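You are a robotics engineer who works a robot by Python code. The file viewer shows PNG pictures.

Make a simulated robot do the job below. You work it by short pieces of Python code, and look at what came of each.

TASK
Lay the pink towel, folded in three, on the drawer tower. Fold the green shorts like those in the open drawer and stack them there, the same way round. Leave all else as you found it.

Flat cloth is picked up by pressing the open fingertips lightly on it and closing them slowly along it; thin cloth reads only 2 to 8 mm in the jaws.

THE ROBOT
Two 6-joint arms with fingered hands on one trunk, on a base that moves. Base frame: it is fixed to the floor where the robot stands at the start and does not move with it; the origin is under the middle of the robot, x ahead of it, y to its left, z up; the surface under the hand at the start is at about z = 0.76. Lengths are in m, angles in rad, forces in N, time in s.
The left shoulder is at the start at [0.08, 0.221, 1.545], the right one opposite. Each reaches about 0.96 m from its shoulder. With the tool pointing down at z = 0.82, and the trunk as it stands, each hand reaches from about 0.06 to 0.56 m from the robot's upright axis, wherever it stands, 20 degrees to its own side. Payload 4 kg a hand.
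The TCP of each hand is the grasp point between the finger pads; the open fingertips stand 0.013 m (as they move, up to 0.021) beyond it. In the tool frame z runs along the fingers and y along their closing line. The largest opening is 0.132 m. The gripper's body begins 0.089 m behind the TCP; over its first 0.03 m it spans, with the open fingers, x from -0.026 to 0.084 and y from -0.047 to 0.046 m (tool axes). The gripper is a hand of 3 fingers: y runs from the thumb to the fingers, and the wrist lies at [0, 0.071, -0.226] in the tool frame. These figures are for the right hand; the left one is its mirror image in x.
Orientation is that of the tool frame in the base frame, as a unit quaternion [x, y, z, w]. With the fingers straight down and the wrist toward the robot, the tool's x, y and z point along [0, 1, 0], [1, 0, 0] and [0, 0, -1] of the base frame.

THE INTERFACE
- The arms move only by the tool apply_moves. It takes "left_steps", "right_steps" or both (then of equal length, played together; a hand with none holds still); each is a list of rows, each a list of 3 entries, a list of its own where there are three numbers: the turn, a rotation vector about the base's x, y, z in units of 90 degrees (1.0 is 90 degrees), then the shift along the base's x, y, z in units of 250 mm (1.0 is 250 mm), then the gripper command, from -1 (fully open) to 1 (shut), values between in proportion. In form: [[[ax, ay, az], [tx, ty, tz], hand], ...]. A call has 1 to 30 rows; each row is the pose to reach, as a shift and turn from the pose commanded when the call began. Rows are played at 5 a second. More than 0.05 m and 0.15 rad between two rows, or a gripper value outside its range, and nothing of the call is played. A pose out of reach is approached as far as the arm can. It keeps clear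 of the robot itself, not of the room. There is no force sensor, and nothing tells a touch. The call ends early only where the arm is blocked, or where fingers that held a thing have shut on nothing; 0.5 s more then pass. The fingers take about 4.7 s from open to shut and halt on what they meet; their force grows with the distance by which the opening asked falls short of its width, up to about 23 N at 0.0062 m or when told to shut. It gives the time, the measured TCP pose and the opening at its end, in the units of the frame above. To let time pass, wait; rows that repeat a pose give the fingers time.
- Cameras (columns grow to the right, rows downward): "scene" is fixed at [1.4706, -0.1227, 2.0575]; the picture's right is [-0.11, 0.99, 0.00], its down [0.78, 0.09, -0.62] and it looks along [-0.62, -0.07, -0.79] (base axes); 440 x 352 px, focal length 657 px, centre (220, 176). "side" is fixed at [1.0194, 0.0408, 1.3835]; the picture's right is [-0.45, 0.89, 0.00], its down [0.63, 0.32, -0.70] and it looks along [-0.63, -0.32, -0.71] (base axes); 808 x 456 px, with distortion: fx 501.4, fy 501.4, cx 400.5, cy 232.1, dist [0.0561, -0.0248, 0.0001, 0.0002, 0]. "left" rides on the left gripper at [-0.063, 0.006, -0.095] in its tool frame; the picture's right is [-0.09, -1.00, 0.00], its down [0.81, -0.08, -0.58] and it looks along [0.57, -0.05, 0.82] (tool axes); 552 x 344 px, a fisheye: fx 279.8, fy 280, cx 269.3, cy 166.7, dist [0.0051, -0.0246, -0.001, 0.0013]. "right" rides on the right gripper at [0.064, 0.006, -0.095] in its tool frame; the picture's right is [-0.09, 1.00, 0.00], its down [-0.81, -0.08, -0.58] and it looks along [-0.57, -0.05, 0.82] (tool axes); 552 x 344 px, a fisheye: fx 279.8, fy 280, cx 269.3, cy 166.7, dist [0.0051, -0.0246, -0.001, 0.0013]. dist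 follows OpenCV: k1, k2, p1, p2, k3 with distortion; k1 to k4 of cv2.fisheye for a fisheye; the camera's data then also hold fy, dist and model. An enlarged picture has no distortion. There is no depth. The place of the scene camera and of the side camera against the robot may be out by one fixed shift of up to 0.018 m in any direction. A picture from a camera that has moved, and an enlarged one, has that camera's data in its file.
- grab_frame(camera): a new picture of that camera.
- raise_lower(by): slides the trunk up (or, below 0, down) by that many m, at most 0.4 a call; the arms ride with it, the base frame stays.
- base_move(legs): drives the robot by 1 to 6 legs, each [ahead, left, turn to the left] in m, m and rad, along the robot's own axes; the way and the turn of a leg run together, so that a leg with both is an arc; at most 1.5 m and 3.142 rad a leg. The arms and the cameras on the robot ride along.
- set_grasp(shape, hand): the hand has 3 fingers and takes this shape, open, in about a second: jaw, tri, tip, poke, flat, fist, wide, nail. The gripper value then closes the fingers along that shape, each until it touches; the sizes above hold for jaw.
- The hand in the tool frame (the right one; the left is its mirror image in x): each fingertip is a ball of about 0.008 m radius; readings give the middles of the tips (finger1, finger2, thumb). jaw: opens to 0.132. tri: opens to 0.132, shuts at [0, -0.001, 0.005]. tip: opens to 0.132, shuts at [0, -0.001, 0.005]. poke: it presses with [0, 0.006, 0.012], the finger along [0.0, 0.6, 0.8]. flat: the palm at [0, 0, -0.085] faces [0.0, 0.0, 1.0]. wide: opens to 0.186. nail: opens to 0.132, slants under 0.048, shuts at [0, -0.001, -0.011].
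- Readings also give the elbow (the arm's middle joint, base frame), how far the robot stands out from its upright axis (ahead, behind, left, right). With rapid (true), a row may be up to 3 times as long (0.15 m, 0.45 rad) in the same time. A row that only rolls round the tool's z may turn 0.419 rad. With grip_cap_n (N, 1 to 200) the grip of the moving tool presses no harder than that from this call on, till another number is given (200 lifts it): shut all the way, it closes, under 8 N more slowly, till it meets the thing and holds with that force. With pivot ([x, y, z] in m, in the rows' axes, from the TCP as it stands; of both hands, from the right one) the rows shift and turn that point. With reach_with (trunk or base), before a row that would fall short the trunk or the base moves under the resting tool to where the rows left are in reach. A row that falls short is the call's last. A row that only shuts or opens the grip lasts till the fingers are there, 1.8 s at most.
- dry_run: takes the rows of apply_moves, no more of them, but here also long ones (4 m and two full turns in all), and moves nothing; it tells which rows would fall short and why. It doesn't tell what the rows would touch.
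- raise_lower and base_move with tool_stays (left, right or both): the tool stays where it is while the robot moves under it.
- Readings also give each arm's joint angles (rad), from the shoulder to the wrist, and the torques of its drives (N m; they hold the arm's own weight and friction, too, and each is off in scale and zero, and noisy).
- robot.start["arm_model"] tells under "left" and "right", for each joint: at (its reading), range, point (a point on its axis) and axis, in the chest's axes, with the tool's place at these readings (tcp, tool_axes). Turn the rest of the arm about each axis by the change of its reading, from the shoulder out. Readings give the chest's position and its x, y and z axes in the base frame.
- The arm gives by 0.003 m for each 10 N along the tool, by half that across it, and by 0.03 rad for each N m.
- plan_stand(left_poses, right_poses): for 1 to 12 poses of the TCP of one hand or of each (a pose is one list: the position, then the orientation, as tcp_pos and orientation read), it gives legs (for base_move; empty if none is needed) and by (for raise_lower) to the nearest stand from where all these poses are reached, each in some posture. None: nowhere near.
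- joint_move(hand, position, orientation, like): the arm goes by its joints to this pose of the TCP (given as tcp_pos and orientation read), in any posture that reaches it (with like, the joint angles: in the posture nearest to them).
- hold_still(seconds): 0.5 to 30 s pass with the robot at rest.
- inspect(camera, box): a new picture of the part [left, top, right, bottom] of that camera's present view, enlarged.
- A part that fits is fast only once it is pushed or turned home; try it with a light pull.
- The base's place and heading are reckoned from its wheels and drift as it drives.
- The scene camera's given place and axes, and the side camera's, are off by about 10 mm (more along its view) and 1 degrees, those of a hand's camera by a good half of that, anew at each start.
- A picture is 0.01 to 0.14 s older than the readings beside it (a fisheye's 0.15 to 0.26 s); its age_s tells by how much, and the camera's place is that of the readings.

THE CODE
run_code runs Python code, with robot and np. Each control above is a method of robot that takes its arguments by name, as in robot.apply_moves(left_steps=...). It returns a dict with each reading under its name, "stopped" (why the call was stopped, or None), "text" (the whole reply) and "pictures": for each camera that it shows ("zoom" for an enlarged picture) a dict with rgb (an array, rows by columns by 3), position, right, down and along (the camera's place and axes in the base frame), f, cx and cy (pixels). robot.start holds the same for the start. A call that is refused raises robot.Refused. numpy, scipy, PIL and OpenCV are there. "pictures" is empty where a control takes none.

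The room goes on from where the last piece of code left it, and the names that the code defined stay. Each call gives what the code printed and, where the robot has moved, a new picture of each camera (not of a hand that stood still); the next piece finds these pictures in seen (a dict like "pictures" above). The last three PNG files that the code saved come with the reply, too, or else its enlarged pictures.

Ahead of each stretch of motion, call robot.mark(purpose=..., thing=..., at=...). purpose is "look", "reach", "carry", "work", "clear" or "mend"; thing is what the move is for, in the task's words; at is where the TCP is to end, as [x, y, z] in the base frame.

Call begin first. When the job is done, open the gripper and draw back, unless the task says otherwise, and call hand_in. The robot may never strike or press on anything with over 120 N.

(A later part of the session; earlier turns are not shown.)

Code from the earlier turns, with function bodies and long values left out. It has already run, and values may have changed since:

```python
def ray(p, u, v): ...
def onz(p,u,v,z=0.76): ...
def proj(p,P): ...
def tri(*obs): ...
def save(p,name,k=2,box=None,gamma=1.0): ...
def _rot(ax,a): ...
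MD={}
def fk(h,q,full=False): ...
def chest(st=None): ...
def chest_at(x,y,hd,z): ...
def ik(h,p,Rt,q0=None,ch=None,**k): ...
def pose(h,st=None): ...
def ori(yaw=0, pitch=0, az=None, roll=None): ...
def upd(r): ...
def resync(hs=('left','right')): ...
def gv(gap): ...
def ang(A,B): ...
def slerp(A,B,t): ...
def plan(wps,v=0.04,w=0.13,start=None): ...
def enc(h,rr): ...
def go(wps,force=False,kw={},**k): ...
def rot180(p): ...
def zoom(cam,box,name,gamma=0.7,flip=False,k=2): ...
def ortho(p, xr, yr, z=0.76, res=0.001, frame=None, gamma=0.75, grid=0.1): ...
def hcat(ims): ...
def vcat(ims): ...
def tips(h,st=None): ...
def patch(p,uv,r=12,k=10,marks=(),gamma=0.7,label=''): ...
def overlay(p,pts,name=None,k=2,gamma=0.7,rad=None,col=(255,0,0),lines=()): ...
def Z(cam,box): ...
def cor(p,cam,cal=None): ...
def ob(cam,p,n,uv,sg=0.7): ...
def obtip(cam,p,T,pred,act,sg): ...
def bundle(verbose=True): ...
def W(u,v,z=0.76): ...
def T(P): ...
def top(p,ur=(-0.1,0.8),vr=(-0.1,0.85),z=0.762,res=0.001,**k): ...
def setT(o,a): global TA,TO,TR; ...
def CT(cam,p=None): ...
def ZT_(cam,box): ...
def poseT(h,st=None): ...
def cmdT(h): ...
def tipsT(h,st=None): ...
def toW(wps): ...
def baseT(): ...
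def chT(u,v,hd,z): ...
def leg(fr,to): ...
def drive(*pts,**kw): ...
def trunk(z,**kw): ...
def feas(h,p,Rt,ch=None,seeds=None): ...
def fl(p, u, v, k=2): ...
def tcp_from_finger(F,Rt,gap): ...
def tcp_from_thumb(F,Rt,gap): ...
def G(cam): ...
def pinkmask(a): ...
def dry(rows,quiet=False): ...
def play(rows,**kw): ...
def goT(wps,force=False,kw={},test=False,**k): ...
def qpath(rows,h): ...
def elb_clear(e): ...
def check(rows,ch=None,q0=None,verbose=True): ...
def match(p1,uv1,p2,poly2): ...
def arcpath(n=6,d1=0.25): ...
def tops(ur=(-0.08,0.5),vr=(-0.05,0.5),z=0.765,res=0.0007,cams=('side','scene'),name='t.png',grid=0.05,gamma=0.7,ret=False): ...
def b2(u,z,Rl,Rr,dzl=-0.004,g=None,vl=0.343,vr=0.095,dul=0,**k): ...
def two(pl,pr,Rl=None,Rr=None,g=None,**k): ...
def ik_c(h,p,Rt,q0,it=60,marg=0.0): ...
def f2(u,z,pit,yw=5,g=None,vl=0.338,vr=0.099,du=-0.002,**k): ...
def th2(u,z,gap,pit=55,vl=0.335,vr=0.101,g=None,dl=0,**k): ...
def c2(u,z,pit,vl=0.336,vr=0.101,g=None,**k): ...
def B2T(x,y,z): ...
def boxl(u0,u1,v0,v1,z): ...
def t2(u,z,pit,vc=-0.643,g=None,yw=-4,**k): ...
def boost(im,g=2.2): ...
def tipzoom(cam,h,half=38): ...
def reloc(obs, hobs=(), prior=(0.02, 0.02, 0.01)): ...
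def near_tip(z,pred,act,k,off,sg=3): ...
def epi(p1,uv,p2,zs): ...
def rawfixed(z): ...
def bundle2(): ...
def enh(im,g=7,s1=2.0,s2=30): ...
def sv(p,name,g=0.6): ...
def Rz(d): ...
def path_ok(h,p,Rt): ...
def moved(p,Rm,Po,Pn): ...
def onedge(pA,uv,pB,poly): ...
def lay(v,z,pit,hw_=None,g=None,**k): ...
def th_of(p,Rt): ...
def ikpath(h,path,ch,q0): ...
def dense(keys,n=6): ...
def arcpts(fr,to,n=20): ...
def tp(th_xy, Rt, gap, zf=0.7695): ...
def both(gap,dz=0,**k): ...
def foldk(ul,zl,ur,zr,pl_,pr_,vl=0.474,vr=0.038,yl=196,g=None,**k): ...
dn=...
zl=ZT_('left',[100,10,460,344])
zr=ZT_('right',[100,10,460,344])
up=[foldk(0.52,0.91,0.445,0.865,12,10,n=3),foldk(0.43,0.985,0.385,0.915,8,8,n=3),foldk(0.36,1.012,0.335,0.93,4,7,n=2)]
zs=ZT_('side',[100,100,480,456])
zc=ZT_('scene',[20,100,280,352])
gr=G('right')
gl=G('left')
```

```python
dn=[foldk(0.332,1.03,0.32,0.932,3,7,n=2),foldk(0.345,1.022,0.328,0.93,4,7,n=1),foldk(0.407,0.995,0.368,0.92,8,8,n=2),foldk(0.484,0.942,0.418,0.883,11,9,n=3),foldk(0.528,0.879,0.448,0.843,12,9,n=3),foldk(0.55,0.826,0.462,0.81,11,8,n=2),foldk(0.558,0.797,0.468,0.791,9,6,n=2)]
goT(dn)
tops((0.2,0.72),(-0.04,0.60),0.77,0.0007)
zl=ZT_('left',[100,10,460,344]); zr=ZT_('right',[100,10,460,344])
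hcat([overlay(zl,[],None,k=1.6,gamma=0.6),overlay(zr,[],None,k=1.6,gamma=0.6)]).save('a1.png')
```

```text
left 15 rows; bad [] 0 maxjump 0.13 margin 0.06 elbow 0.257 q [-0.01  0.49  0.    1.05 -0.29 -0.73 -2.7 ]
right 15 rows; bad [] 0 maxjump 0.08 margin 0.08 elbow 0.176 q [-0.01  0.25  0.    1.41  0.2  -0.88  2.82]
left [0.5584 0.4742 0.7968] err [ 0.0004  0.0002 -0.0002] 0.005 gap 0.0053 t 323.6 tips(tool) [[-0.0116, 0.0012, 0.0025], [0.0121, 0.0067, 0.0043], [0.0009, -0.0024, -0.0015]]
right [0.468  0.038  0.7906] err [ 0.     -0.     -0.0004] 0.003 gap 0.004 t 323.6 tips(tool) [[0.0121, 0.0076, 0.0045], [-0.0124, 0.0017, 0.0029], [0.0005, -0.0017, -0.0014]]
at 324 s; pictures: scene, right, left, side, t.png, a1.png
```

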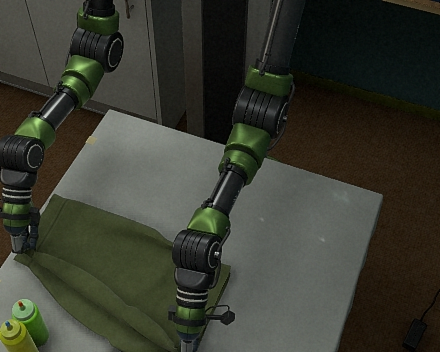

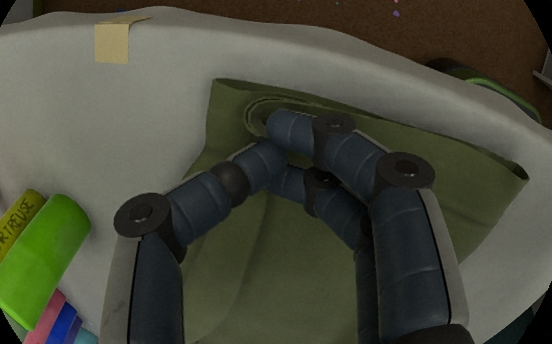

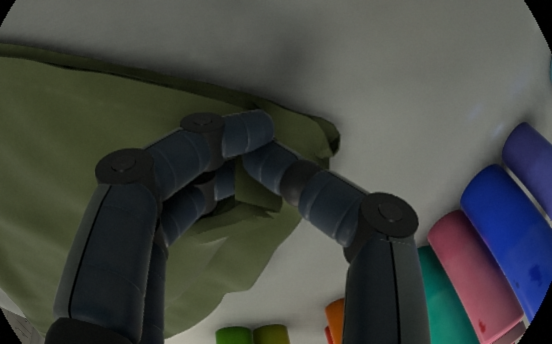

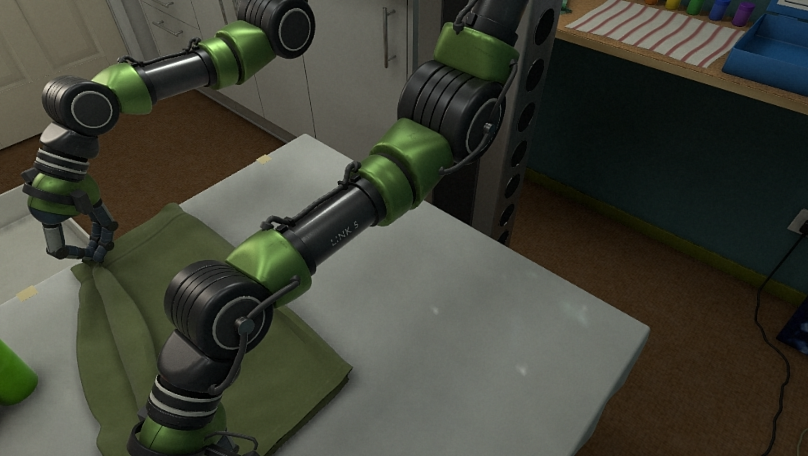

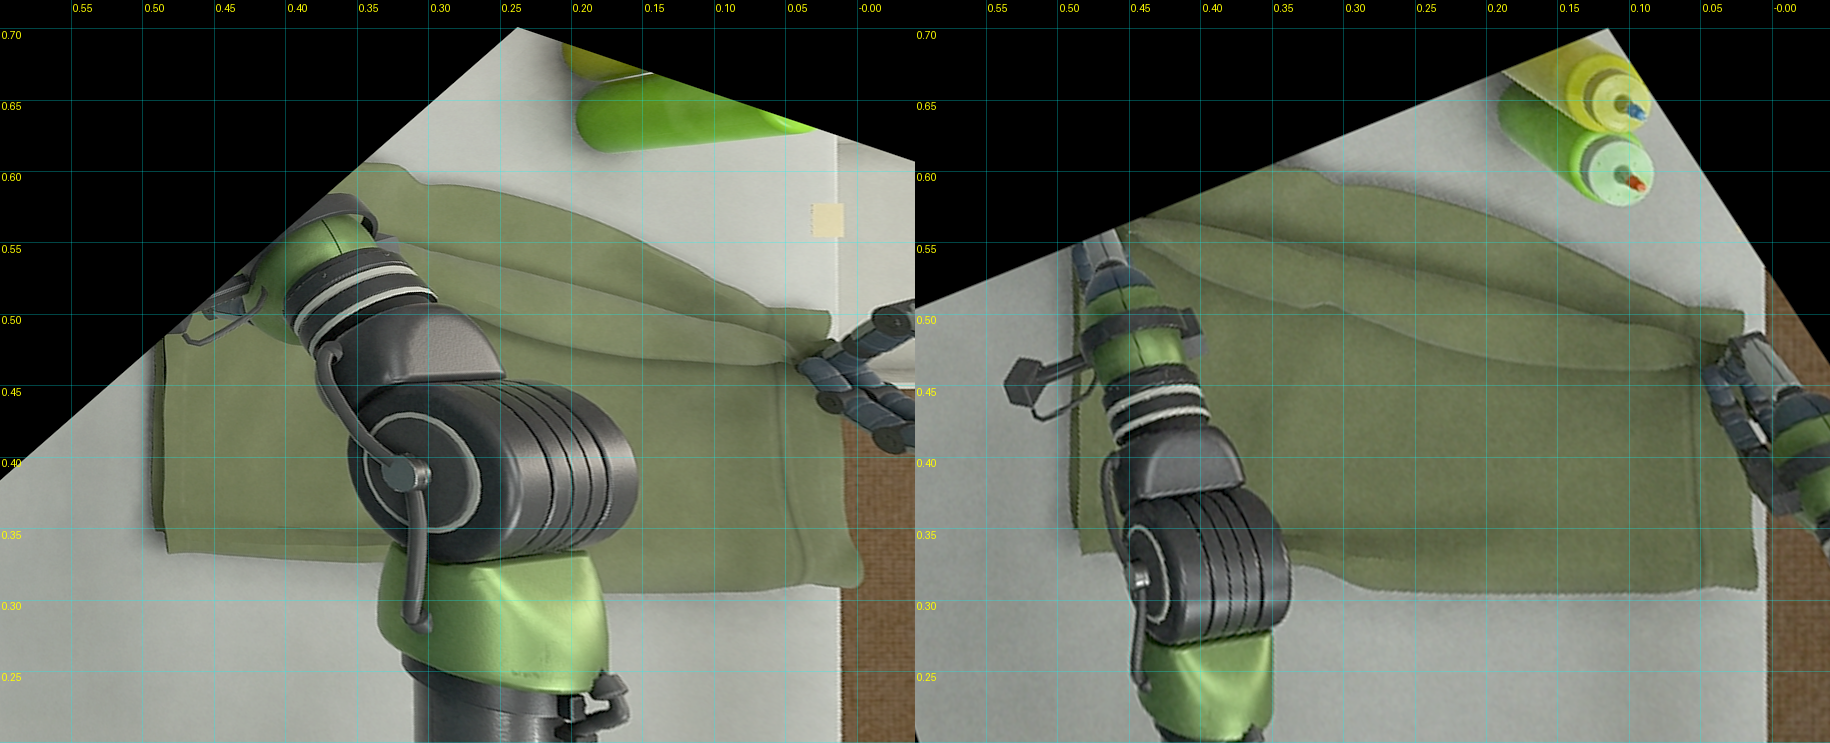

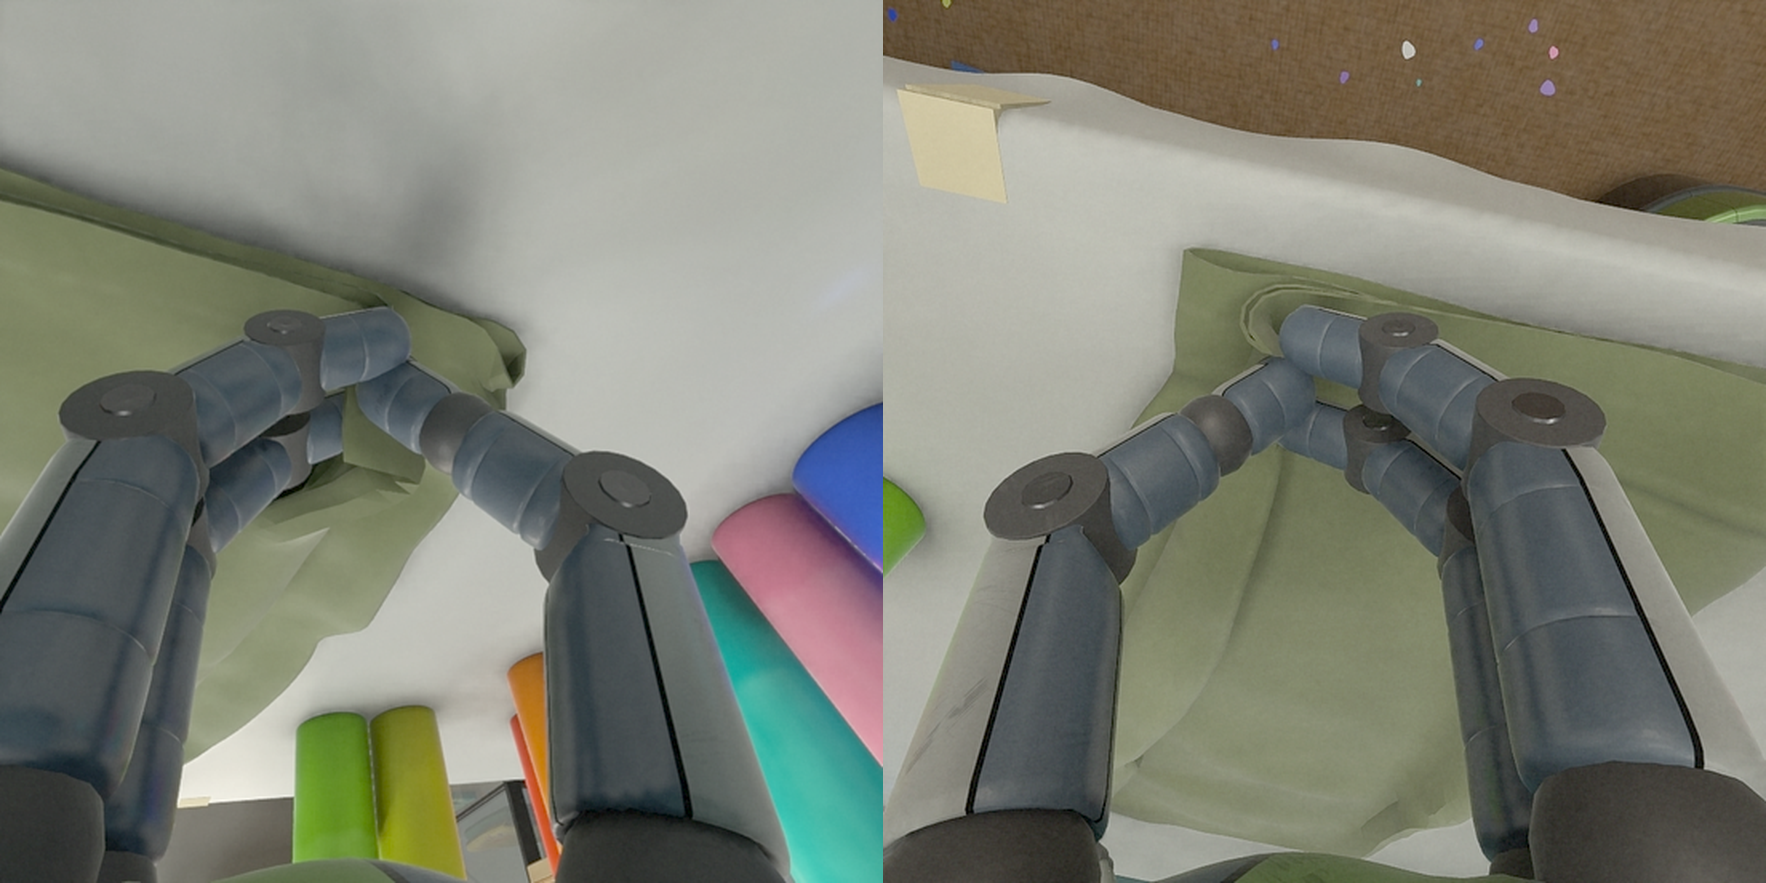

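```python
pl,Rl=cmdT('left'); pr,Rr=cmdT('right')
fl=pl+Rl@np.array([0,0.006,0.004]); fr=pr+Rr@np.array([0,0.006,0.004]); print(fl,fr)
def sw(dl,dr,zl_,zr_,g,n):
    return two(tcp_from_finger([fl[0]+dl,fl[1],zl_],Rl,g),tcp_from_finger([fr[0]+dr,fr[1]-0.002,zr_],Rr,g),Rl,Rr,gv(g),n=n)
robot.mark(purpose='clear',thing='green shorts',at=W(0.62,0.47,0.84).tolist())
wps=[two(pl+[0.008,0,-0.003],pr+[0.003,0,-0.002],n=1),sw(0.014,0.008,0.789,0.786,0.026,5),sw(0.062,0.045,0.787,0.784,0.026,4),sw(0.06,0.045,0.84,0.84,0.026,2)]
goT(wps)
tops((0.2,0.72),(-0.04,0.60),0.77,0.0007)
zl=ZT_('left',[100,10,460,344]); zr=ZT_('right',[100,10,460,344])
hcat([overlay(zl,[],None,k=1.6,gamma=0.6),overlay(zr,[],None,k=1.6,gamma=0.6)]).save('a1.png')
```

```text
[0.5529 0.4723 0.7921] [0.4626 0.0365 0.7864]
left 12 rows; bad [] 0 maxjump 0.25 margin 0.3 elbow 0.364 q [-0.    0.76  0.    0.74 -0.29 -0.68 -2.69]
right 12 rows; bad [] 0 maxjump 0.09 margin 0.16 elbow 0.281 q [-0.01  0.42  0.    1.32  0.19 -0.96  2.85]
left [0.6321 0.4784 0.8475] err [-0.      0.0003 -0.0006] 0.002 gap 0.0261 t 327.5 tips(tool) [[-0.0116, 0.0216, 0.0049], [0.0118, 0.0212, 0.0046], [-0.0006, -0.0216, 0.0045]]
right [0.5265 0.0397 0.8466] err [-0.0008  0.     -0.0005] 0.003 gap 0.0248 t 327.5 tips(tool) [[0.0126, 0.0214, 0.0049], [-0.0118, 0.0206, 0.0047], [0.0005, -0.0219, 0.0045]]
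at 328 s; pictures: scene, right, left, side, t.png, a1.png
```

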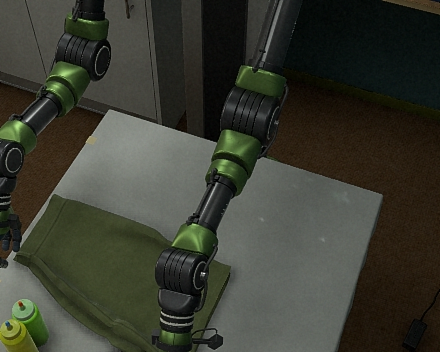

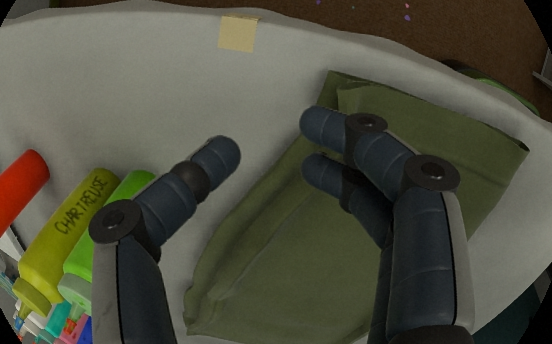

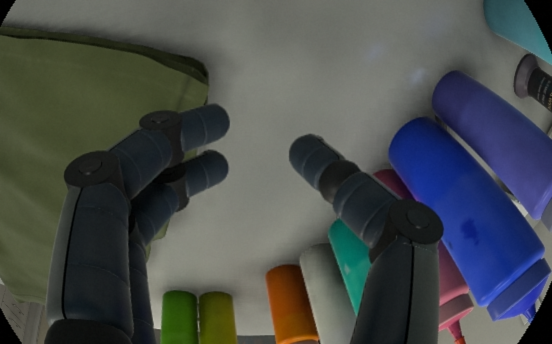

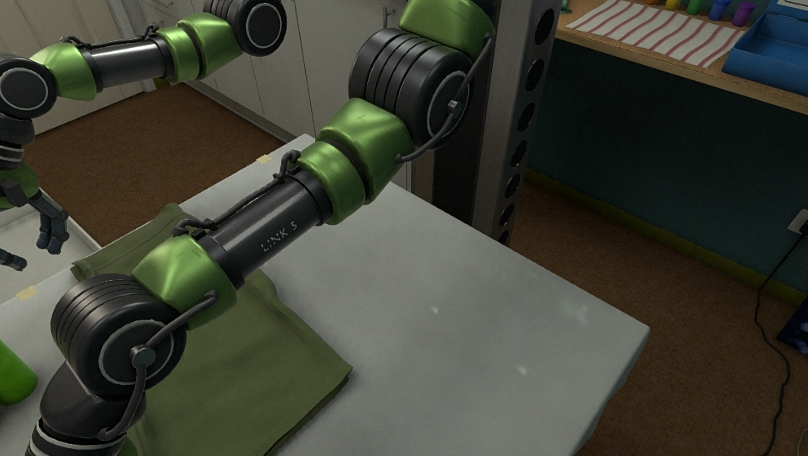

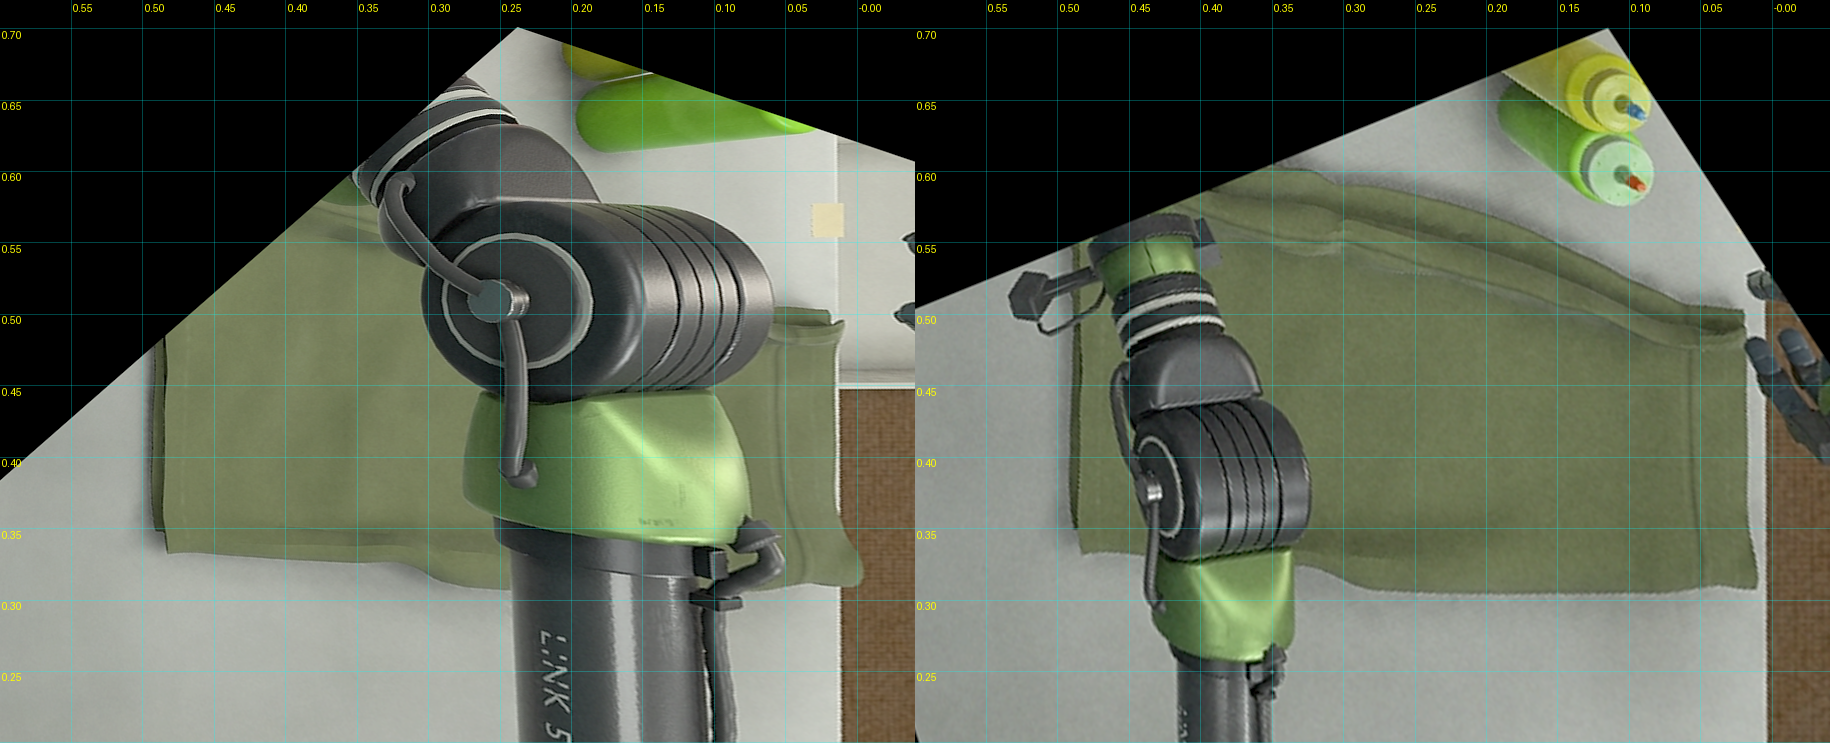

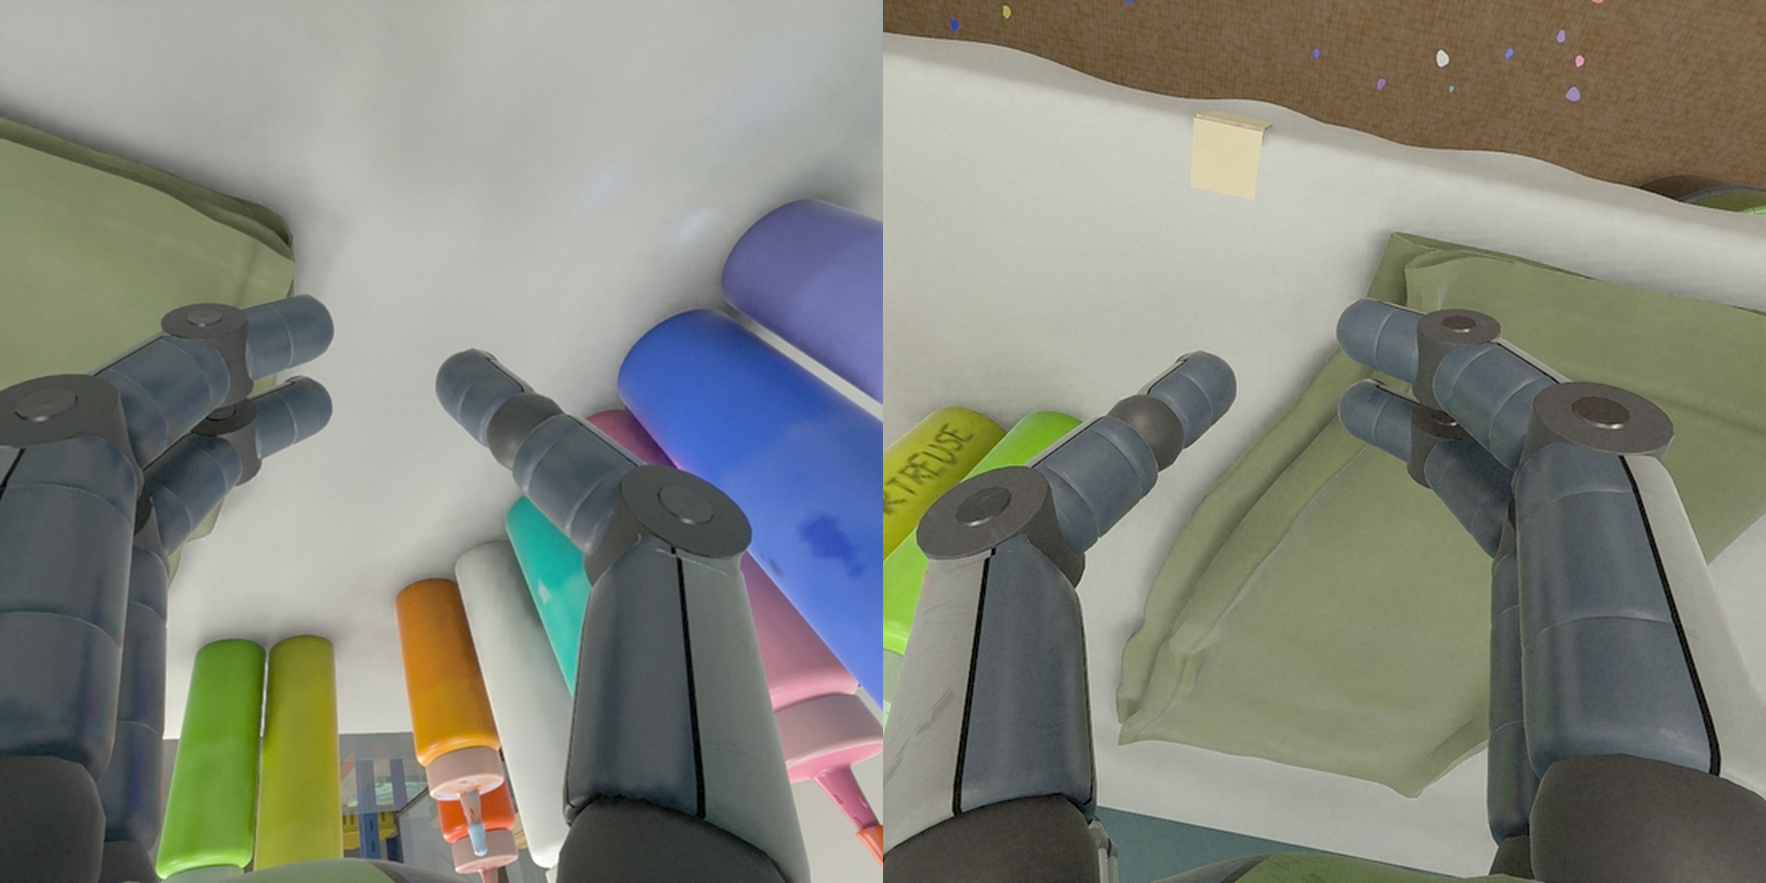

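```python
zc=ZT_('scene',[10,240,170,352]); zr=ZT_('right',[175,150,335,340])
hcat([overlay(zc,[],None,k=2.4,gamma=0.6),overlay(zr,[],None,k=1.6,gamma=0.6)]).save('a1.png')
gr=G('right'); gl=G('left')
hcat([ortho(zr,(0.45,0.66),(0.0,0.52),0.778,0.0004,grid=0.05)]).save('a2.png')
ortho(zc,(0.45,0.66),(0.0,0.52),0.778,0.0004,grid=0.05).save('a3.png')
```

```text
at 328 s; pictures: a1.png, a2.png, a3.png
```

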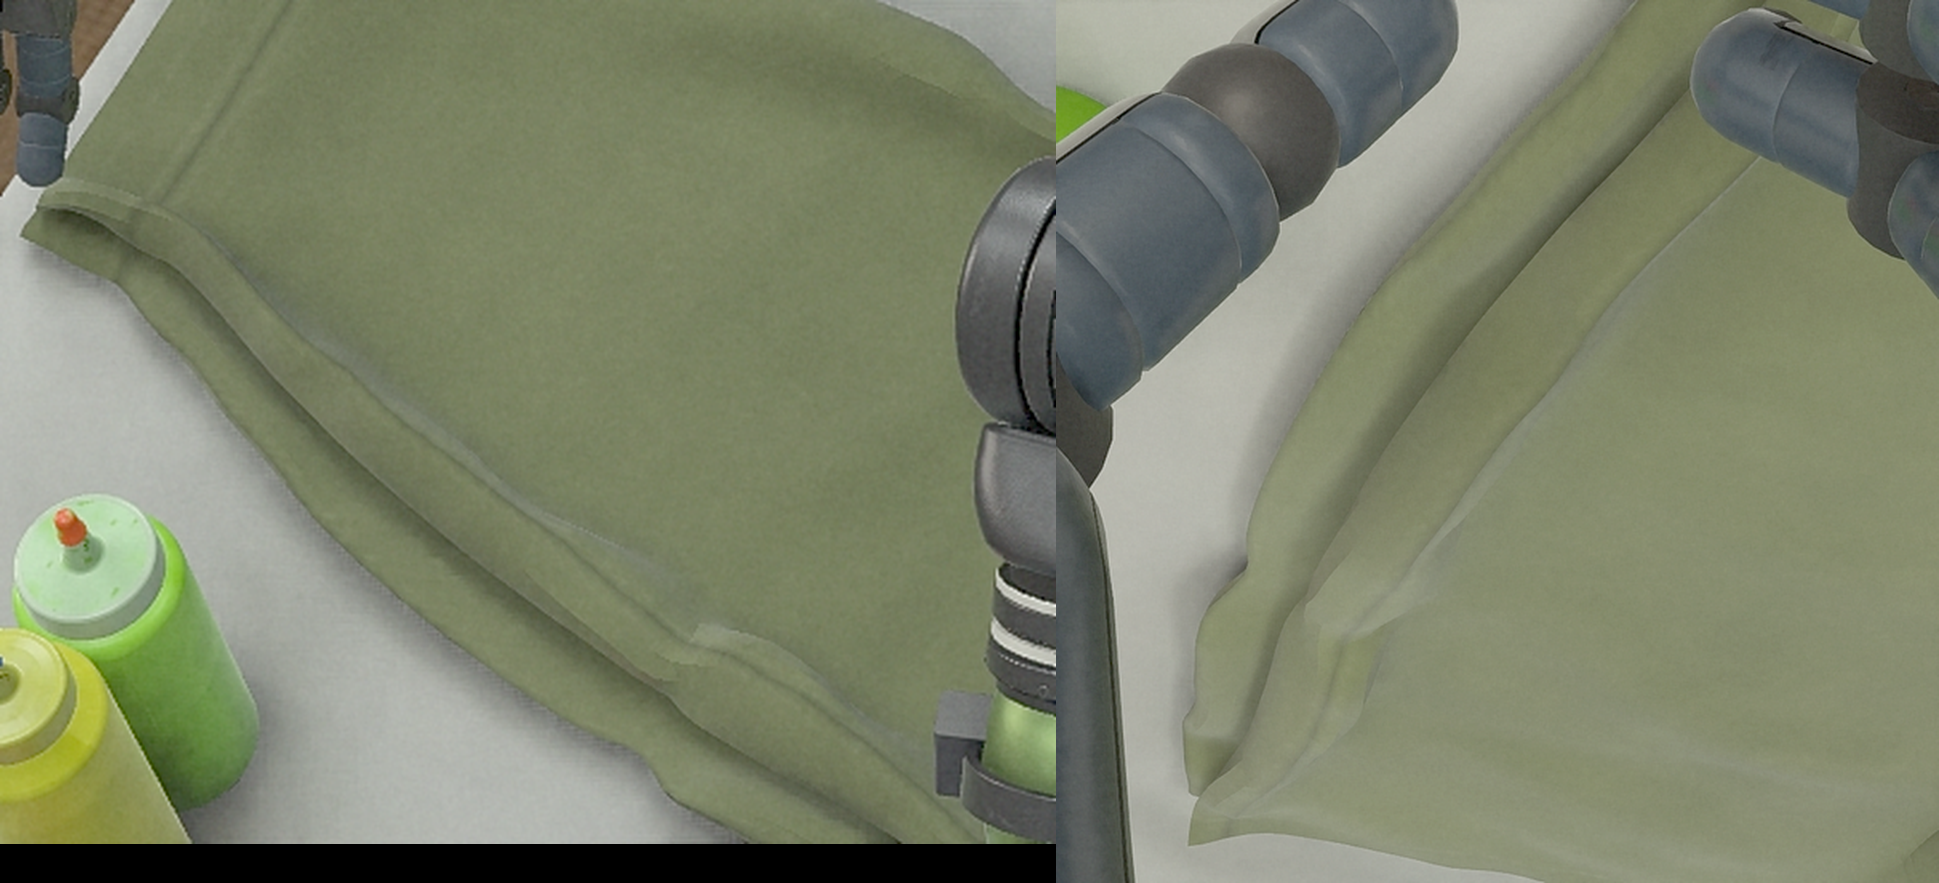

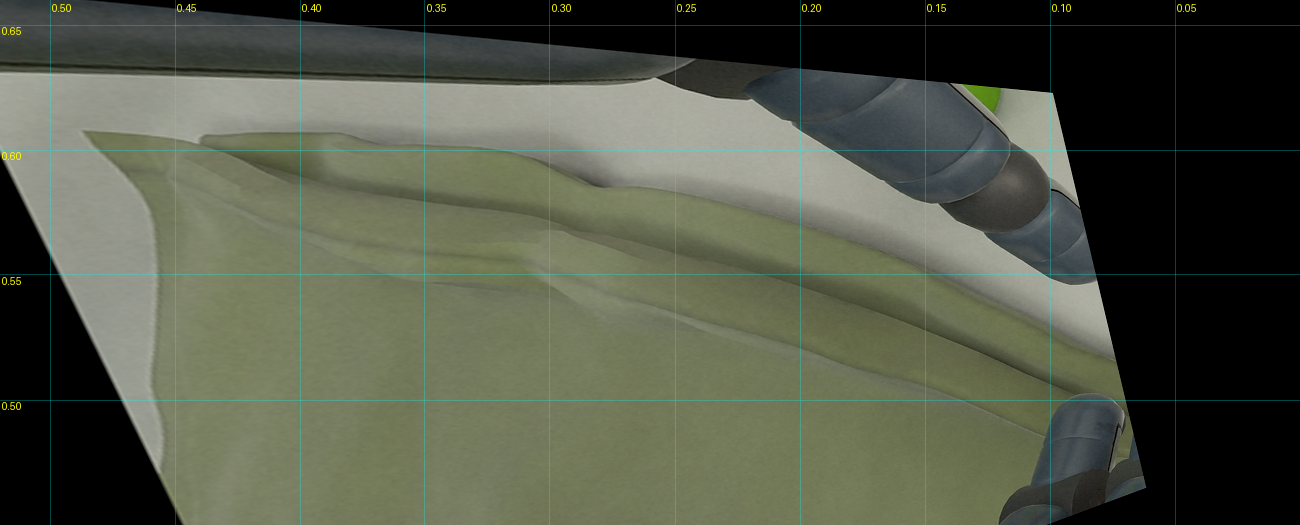

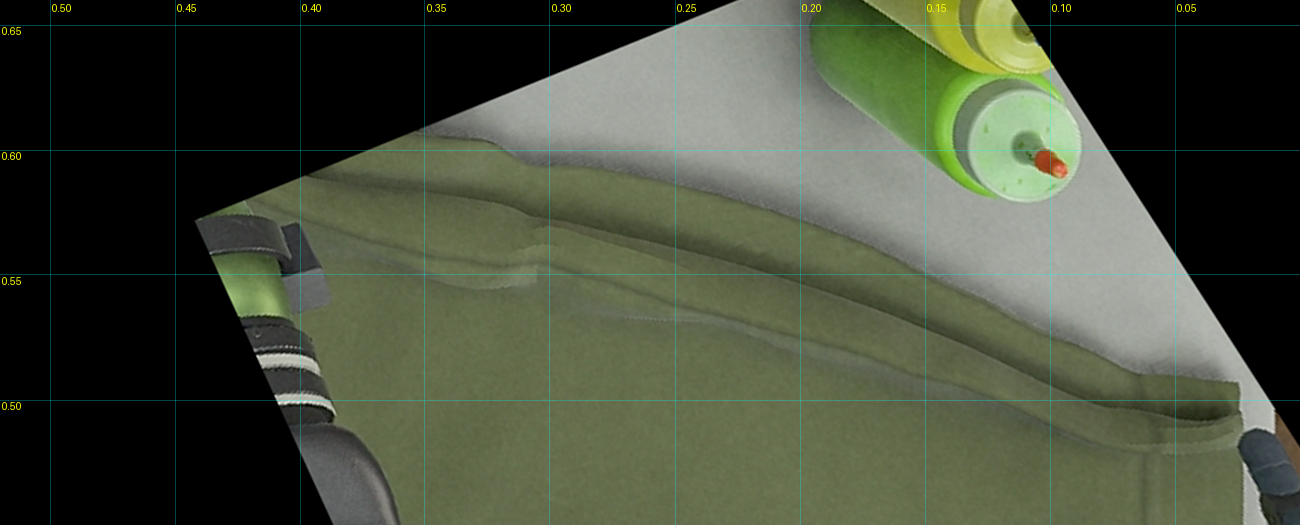

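```python
Rsl=ori(196,-3,0); Rsr=ori(194,-5,0); g=0.026
def st(tl_,tr_,**k): return two(tcp_from_thumb(tl_,Rsl,g),tcp_from_thumb(tr_,Rsr,g),Rsl,Rsr,gv(g),**k)
wps=[st((0.545,0.315,0.815),(0.497,0.135,0.815),v=0.04),st((0.545,0.31,0.781),(0.497,0.14,0.781),n=2),st((0.601,0.305,0.778),(0.548,0.13,0.778),n=5),st((0.598,0.305,0.83),(0.54,0.125,0.83),n=2)]
robot.mark(purpose='work',thing='green shorts',at=W(0.58,0.30,0.782).tolist())
goT(wps)
zc=ZT_('scene',[10,190,240,352])
overlay(zc,[],'a1.png',k=2.6,gamma=0.6)
zl=ZT_('left',[60,0,460,344]); zr=ZT_('right',[100,0,500,344])
hcat([overlay(zl,[],None,k=1.6,gamma=0.6),overlay(zr,[],None,k=1.6,gamma=0.6)]).save('a2.png')
```

```text
left 15 rows; bad [(11, 0.005, 0.01), (12, 0.013, 0.02)] 2 maxjump 0.22 margin 0.3 elbow 0.368 q [-0.28  0.86  0.    0.55 -0.44 -0.9  -2.39]
right 15 rows; bad [(5, 0.006, 0.04), (6, 0.006, 0.04), (7, 0.006, 0.04), (8, 0.005, 0.03)] 6 maxjump 0.13 margin 0.0 elbow 0.324 q [-0.14  0.55  0.    1.12  0.11 -1.06  3.  ]
DRY: left hand would fall short: row 12, 13 (row 12: the arm is stretched; short by 0.005 m and 0.0 rad; another posture of the arm reaches the last pose; with reach_with the robot looks for a place from which the rows are in reach) / right hand would fall short: row 5, 6, 7, 8, 9, 10, 11 (row 5: joint 6 at its end (1 is at the shoulder); short by 0.008 m and 0.017 rad; the last pose is in reach with the trunk moved by 0.05 m; with reach_with the robot looks for a place from which the rows are in reach)
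not played
at 328 s; pictures: scene, side, a1.png, a2.png
```

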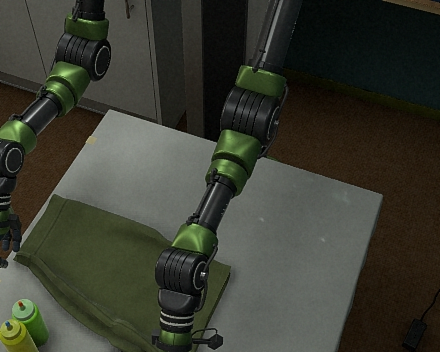

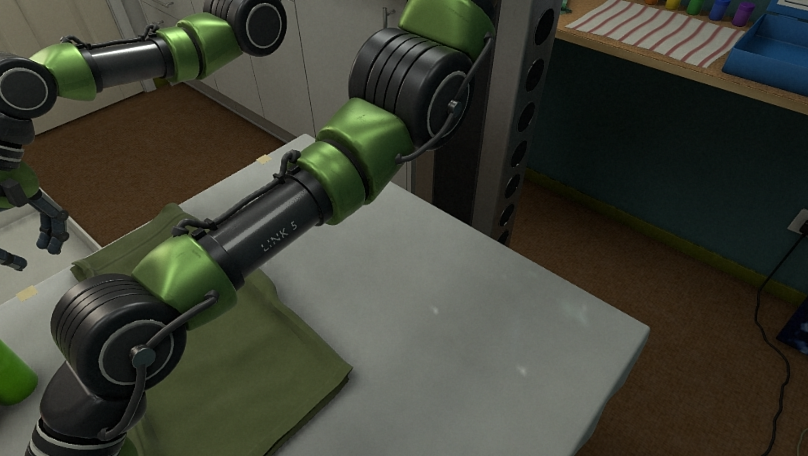

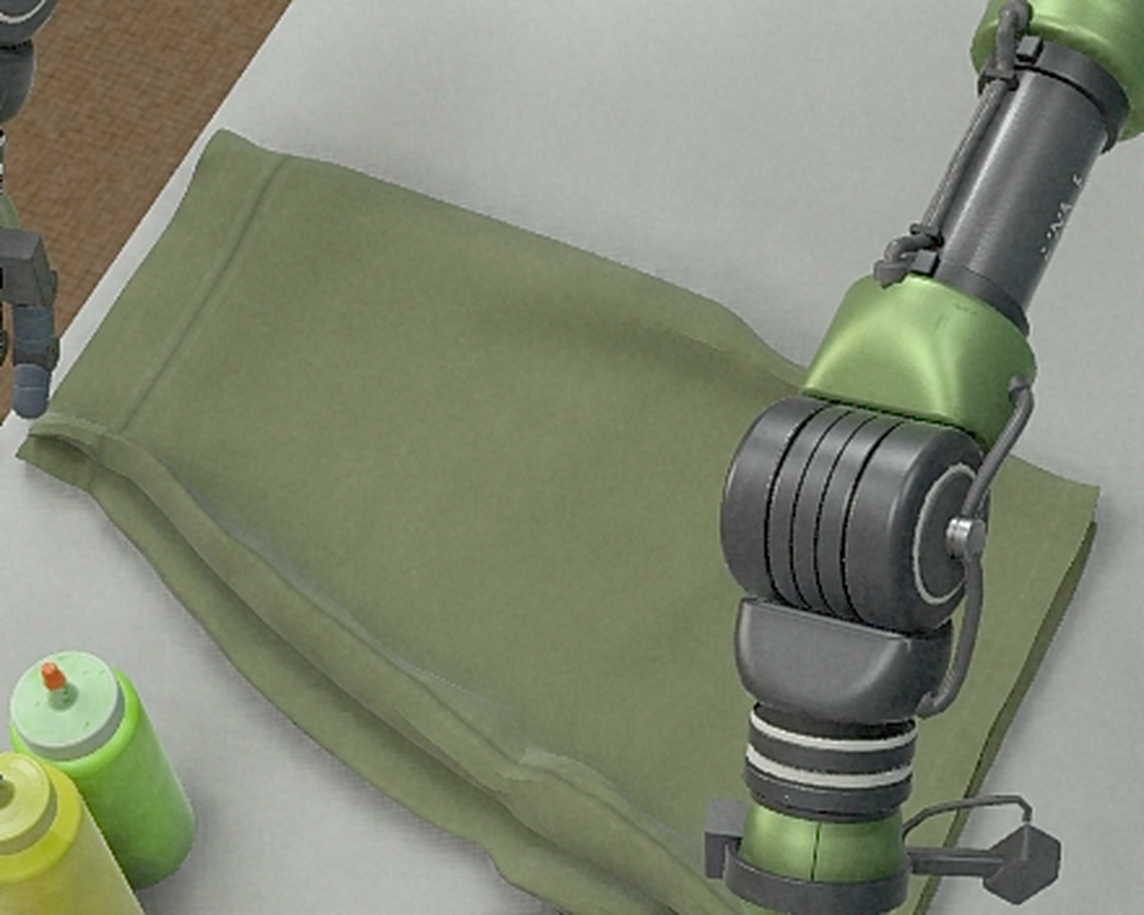

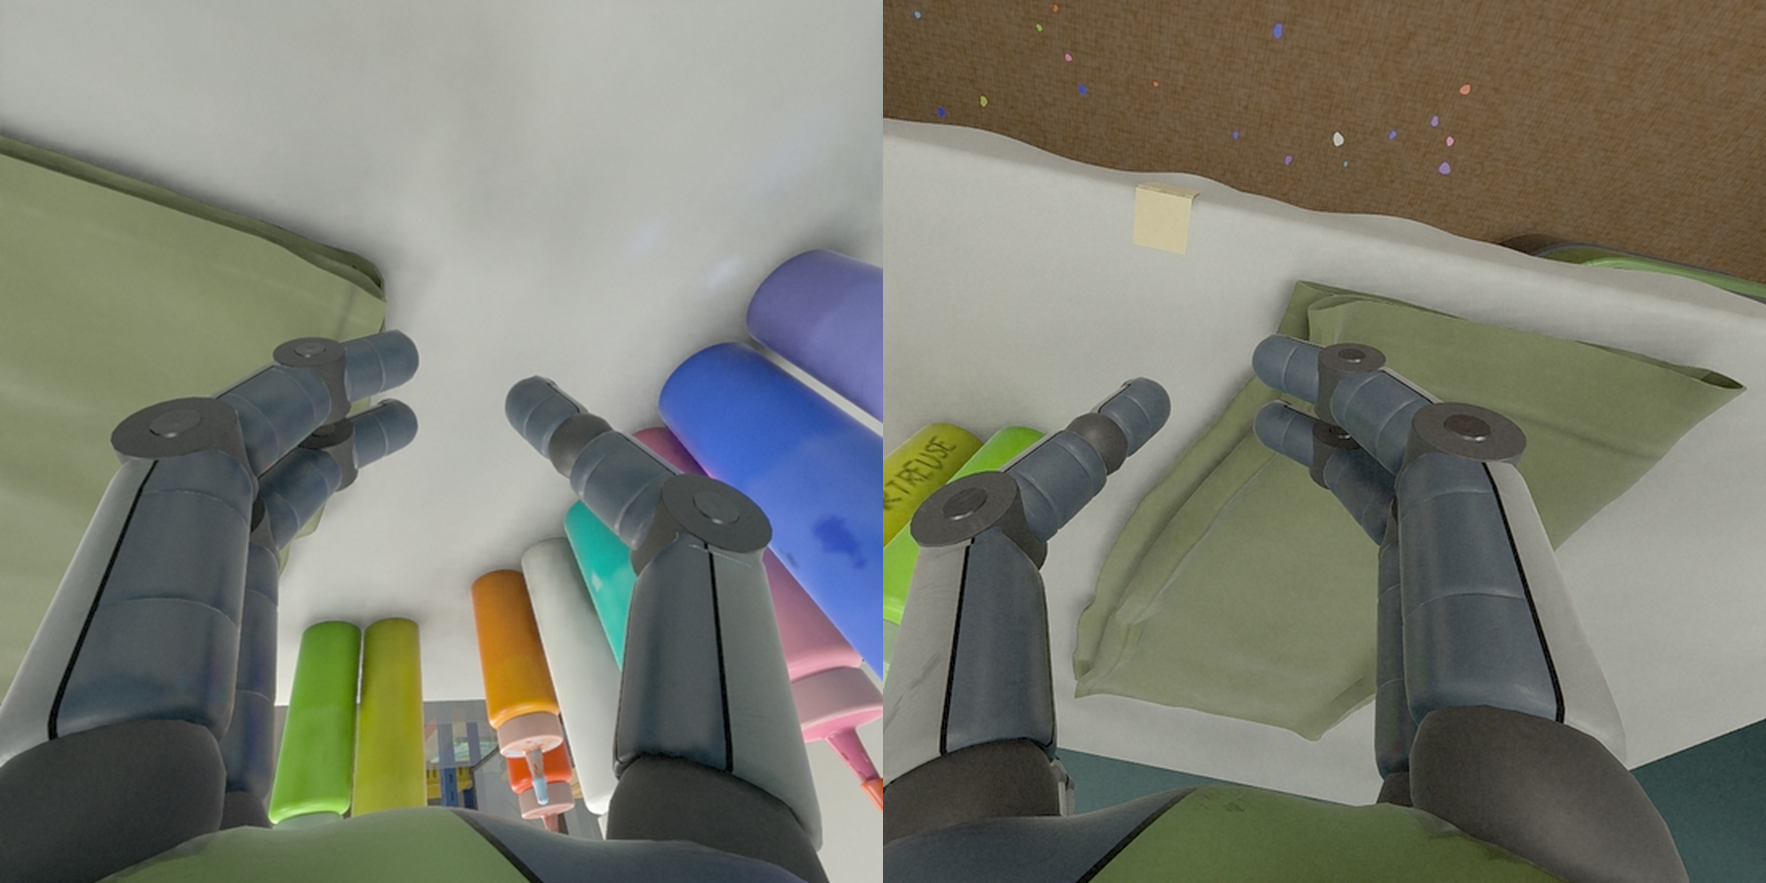

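```python
import inspect as _i
print(baseT(), poseT('left'), poseT('right'))
tops((0.1,0.8),(-0.1,0.65),0.765,0.001)
```

```text
[-0.1731  0.2402 -0.4369] (array([0.6321, 0.4784, 0.8475]), array([[ 0.2709, -0.9498,  0.1563],
       [-0.9617, -0.2741,  0.0012],
       [ 0.0417, -0.1506, -0.9877]])) (array([0.5265, 0.0397, 0.8466]), array([[ 0.2426, -0.9644,  0.1055],
       [-0.9697, -0.2441, -0.0015],
       [ 0.0272, -0.102 , -0.9944]]))
at 328 s; pictures: t.png
```

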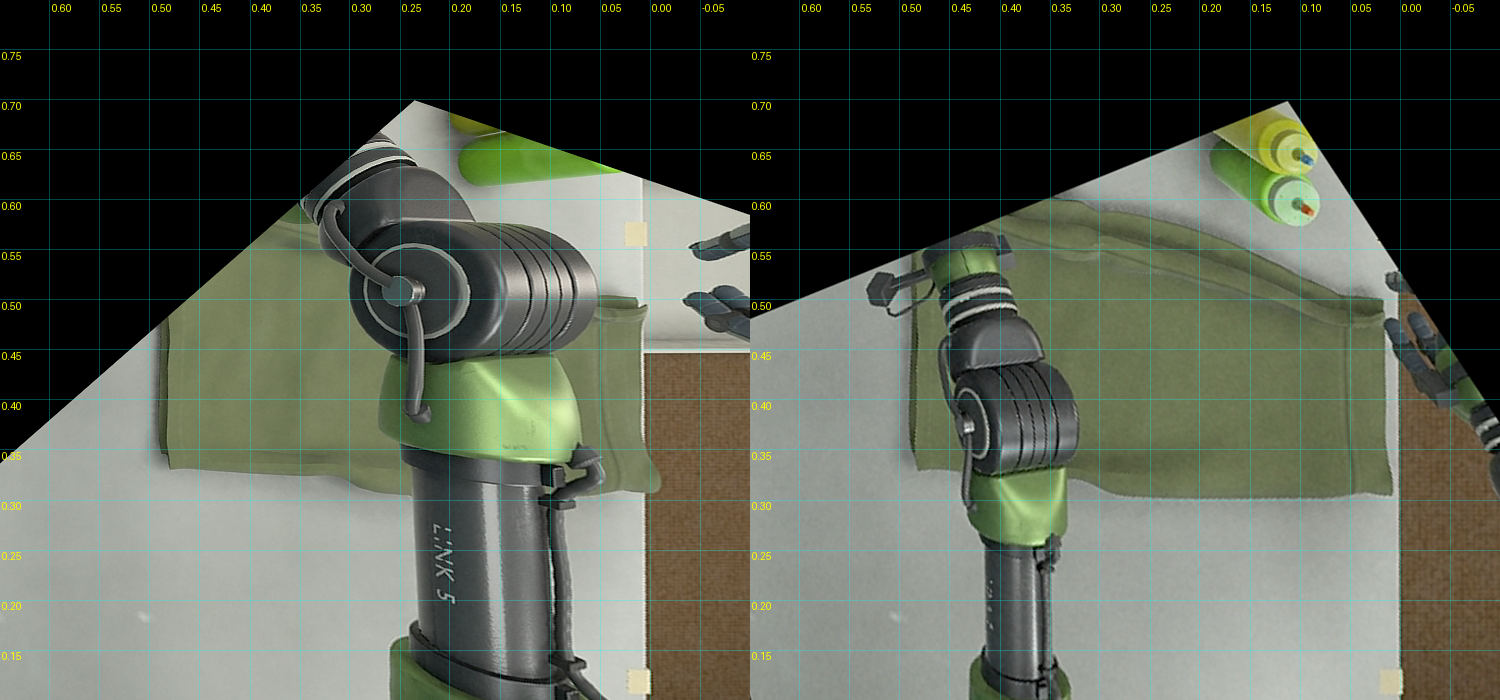

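```python
from PIL import Image
pl=G('left');pr=G('right');ps=G('side');pc=G('scene')
hcat([Image.fromarray(pl['rgb']).resize((966,602)),Image.fromarray(pr['rgb']).resize((966,602))]).save('h.png')
hcat([Image.fromarray(ps['rgb']),Image.fromarray(pc['rgb']).resize((570,456))]).save('f.png')
print(MD['left']['rg'],MD['right']['rg'])
```

```text
[[-1.8675  1.8675]
 [-1.1519  2.1642]
 [ 0.      0.    ]
 [ 0.0349  2.5656]
 [-2.8623  2.8623]
 [-2.0071  2.0071]
 [-3.002   3.002 ]] [[-1.8675  1.8675]
 [-1.1519  2.1642]
 [ 0.      0.    ]
 [ 0.0349  2.5656]
 [-2.8623  2.8623]
 [-2.0071  2.0071]
 [-3.002   3.002 ]]
at 328 s; pictures: h.png, f.png
```

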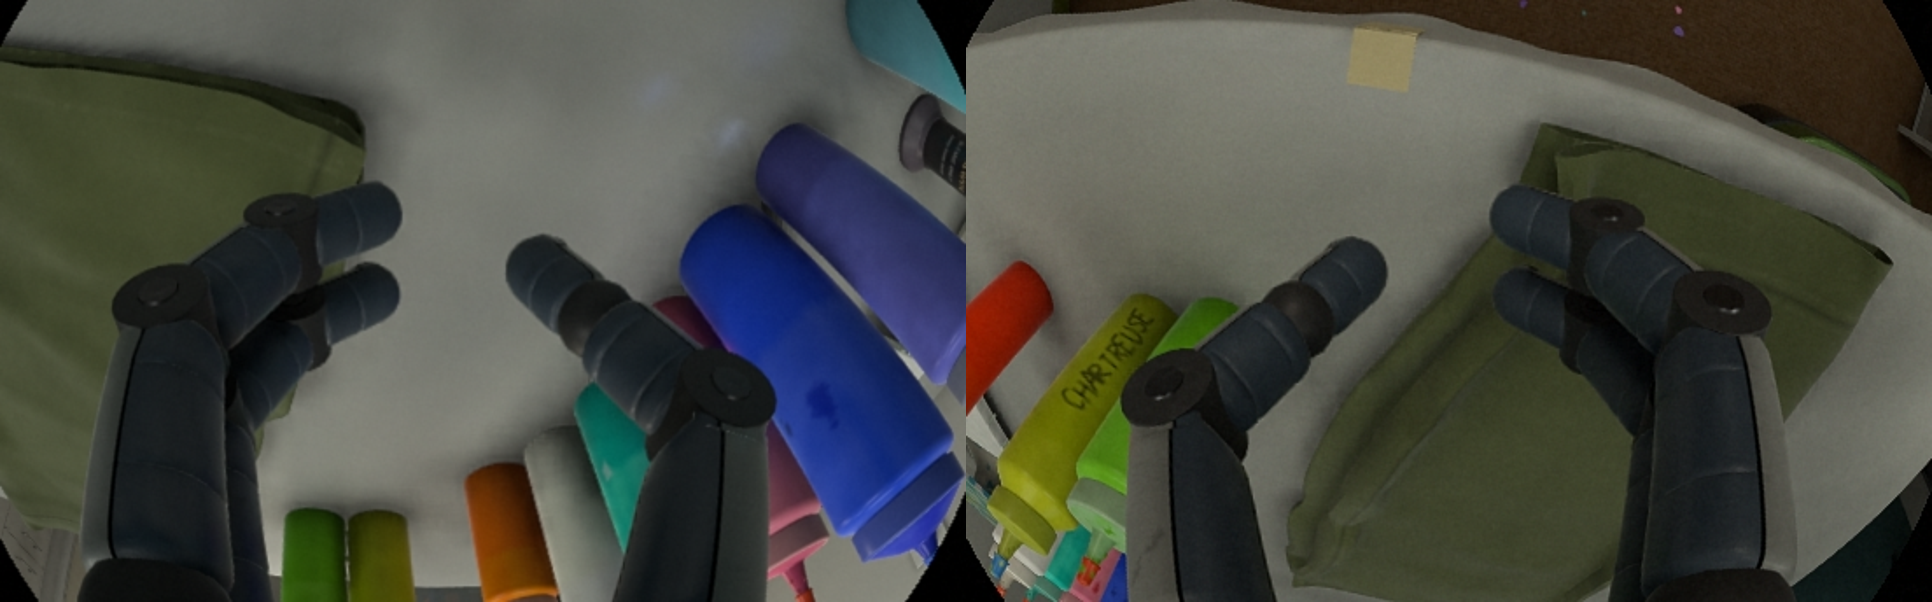

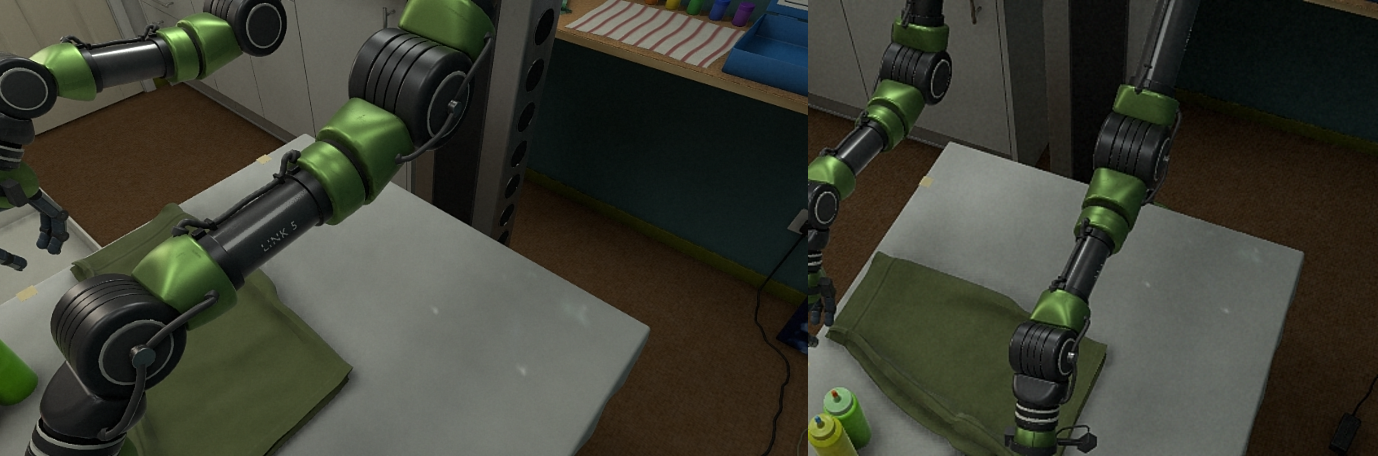

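```python
z1=ZT_('right',[170,60,400,344]); 
a=overlay(z1,[],k=1.2,gamma=0.55)
z2=ZT_('scene',[0,220,130,352]); b=overlay(z2,[],k=1.2,gamma=0.55)
print(a.size,b.size)
hcat([a,b]).save('z.png')
ortho(pr,(0.25,0.7),(-0.05,0.55),0.768,0.0005,gamma=0.55,grid=0.05).save('o.png')
```

```text
(662, 662) (528, 422)
at 328 s; pictures: z.png, o.png
```

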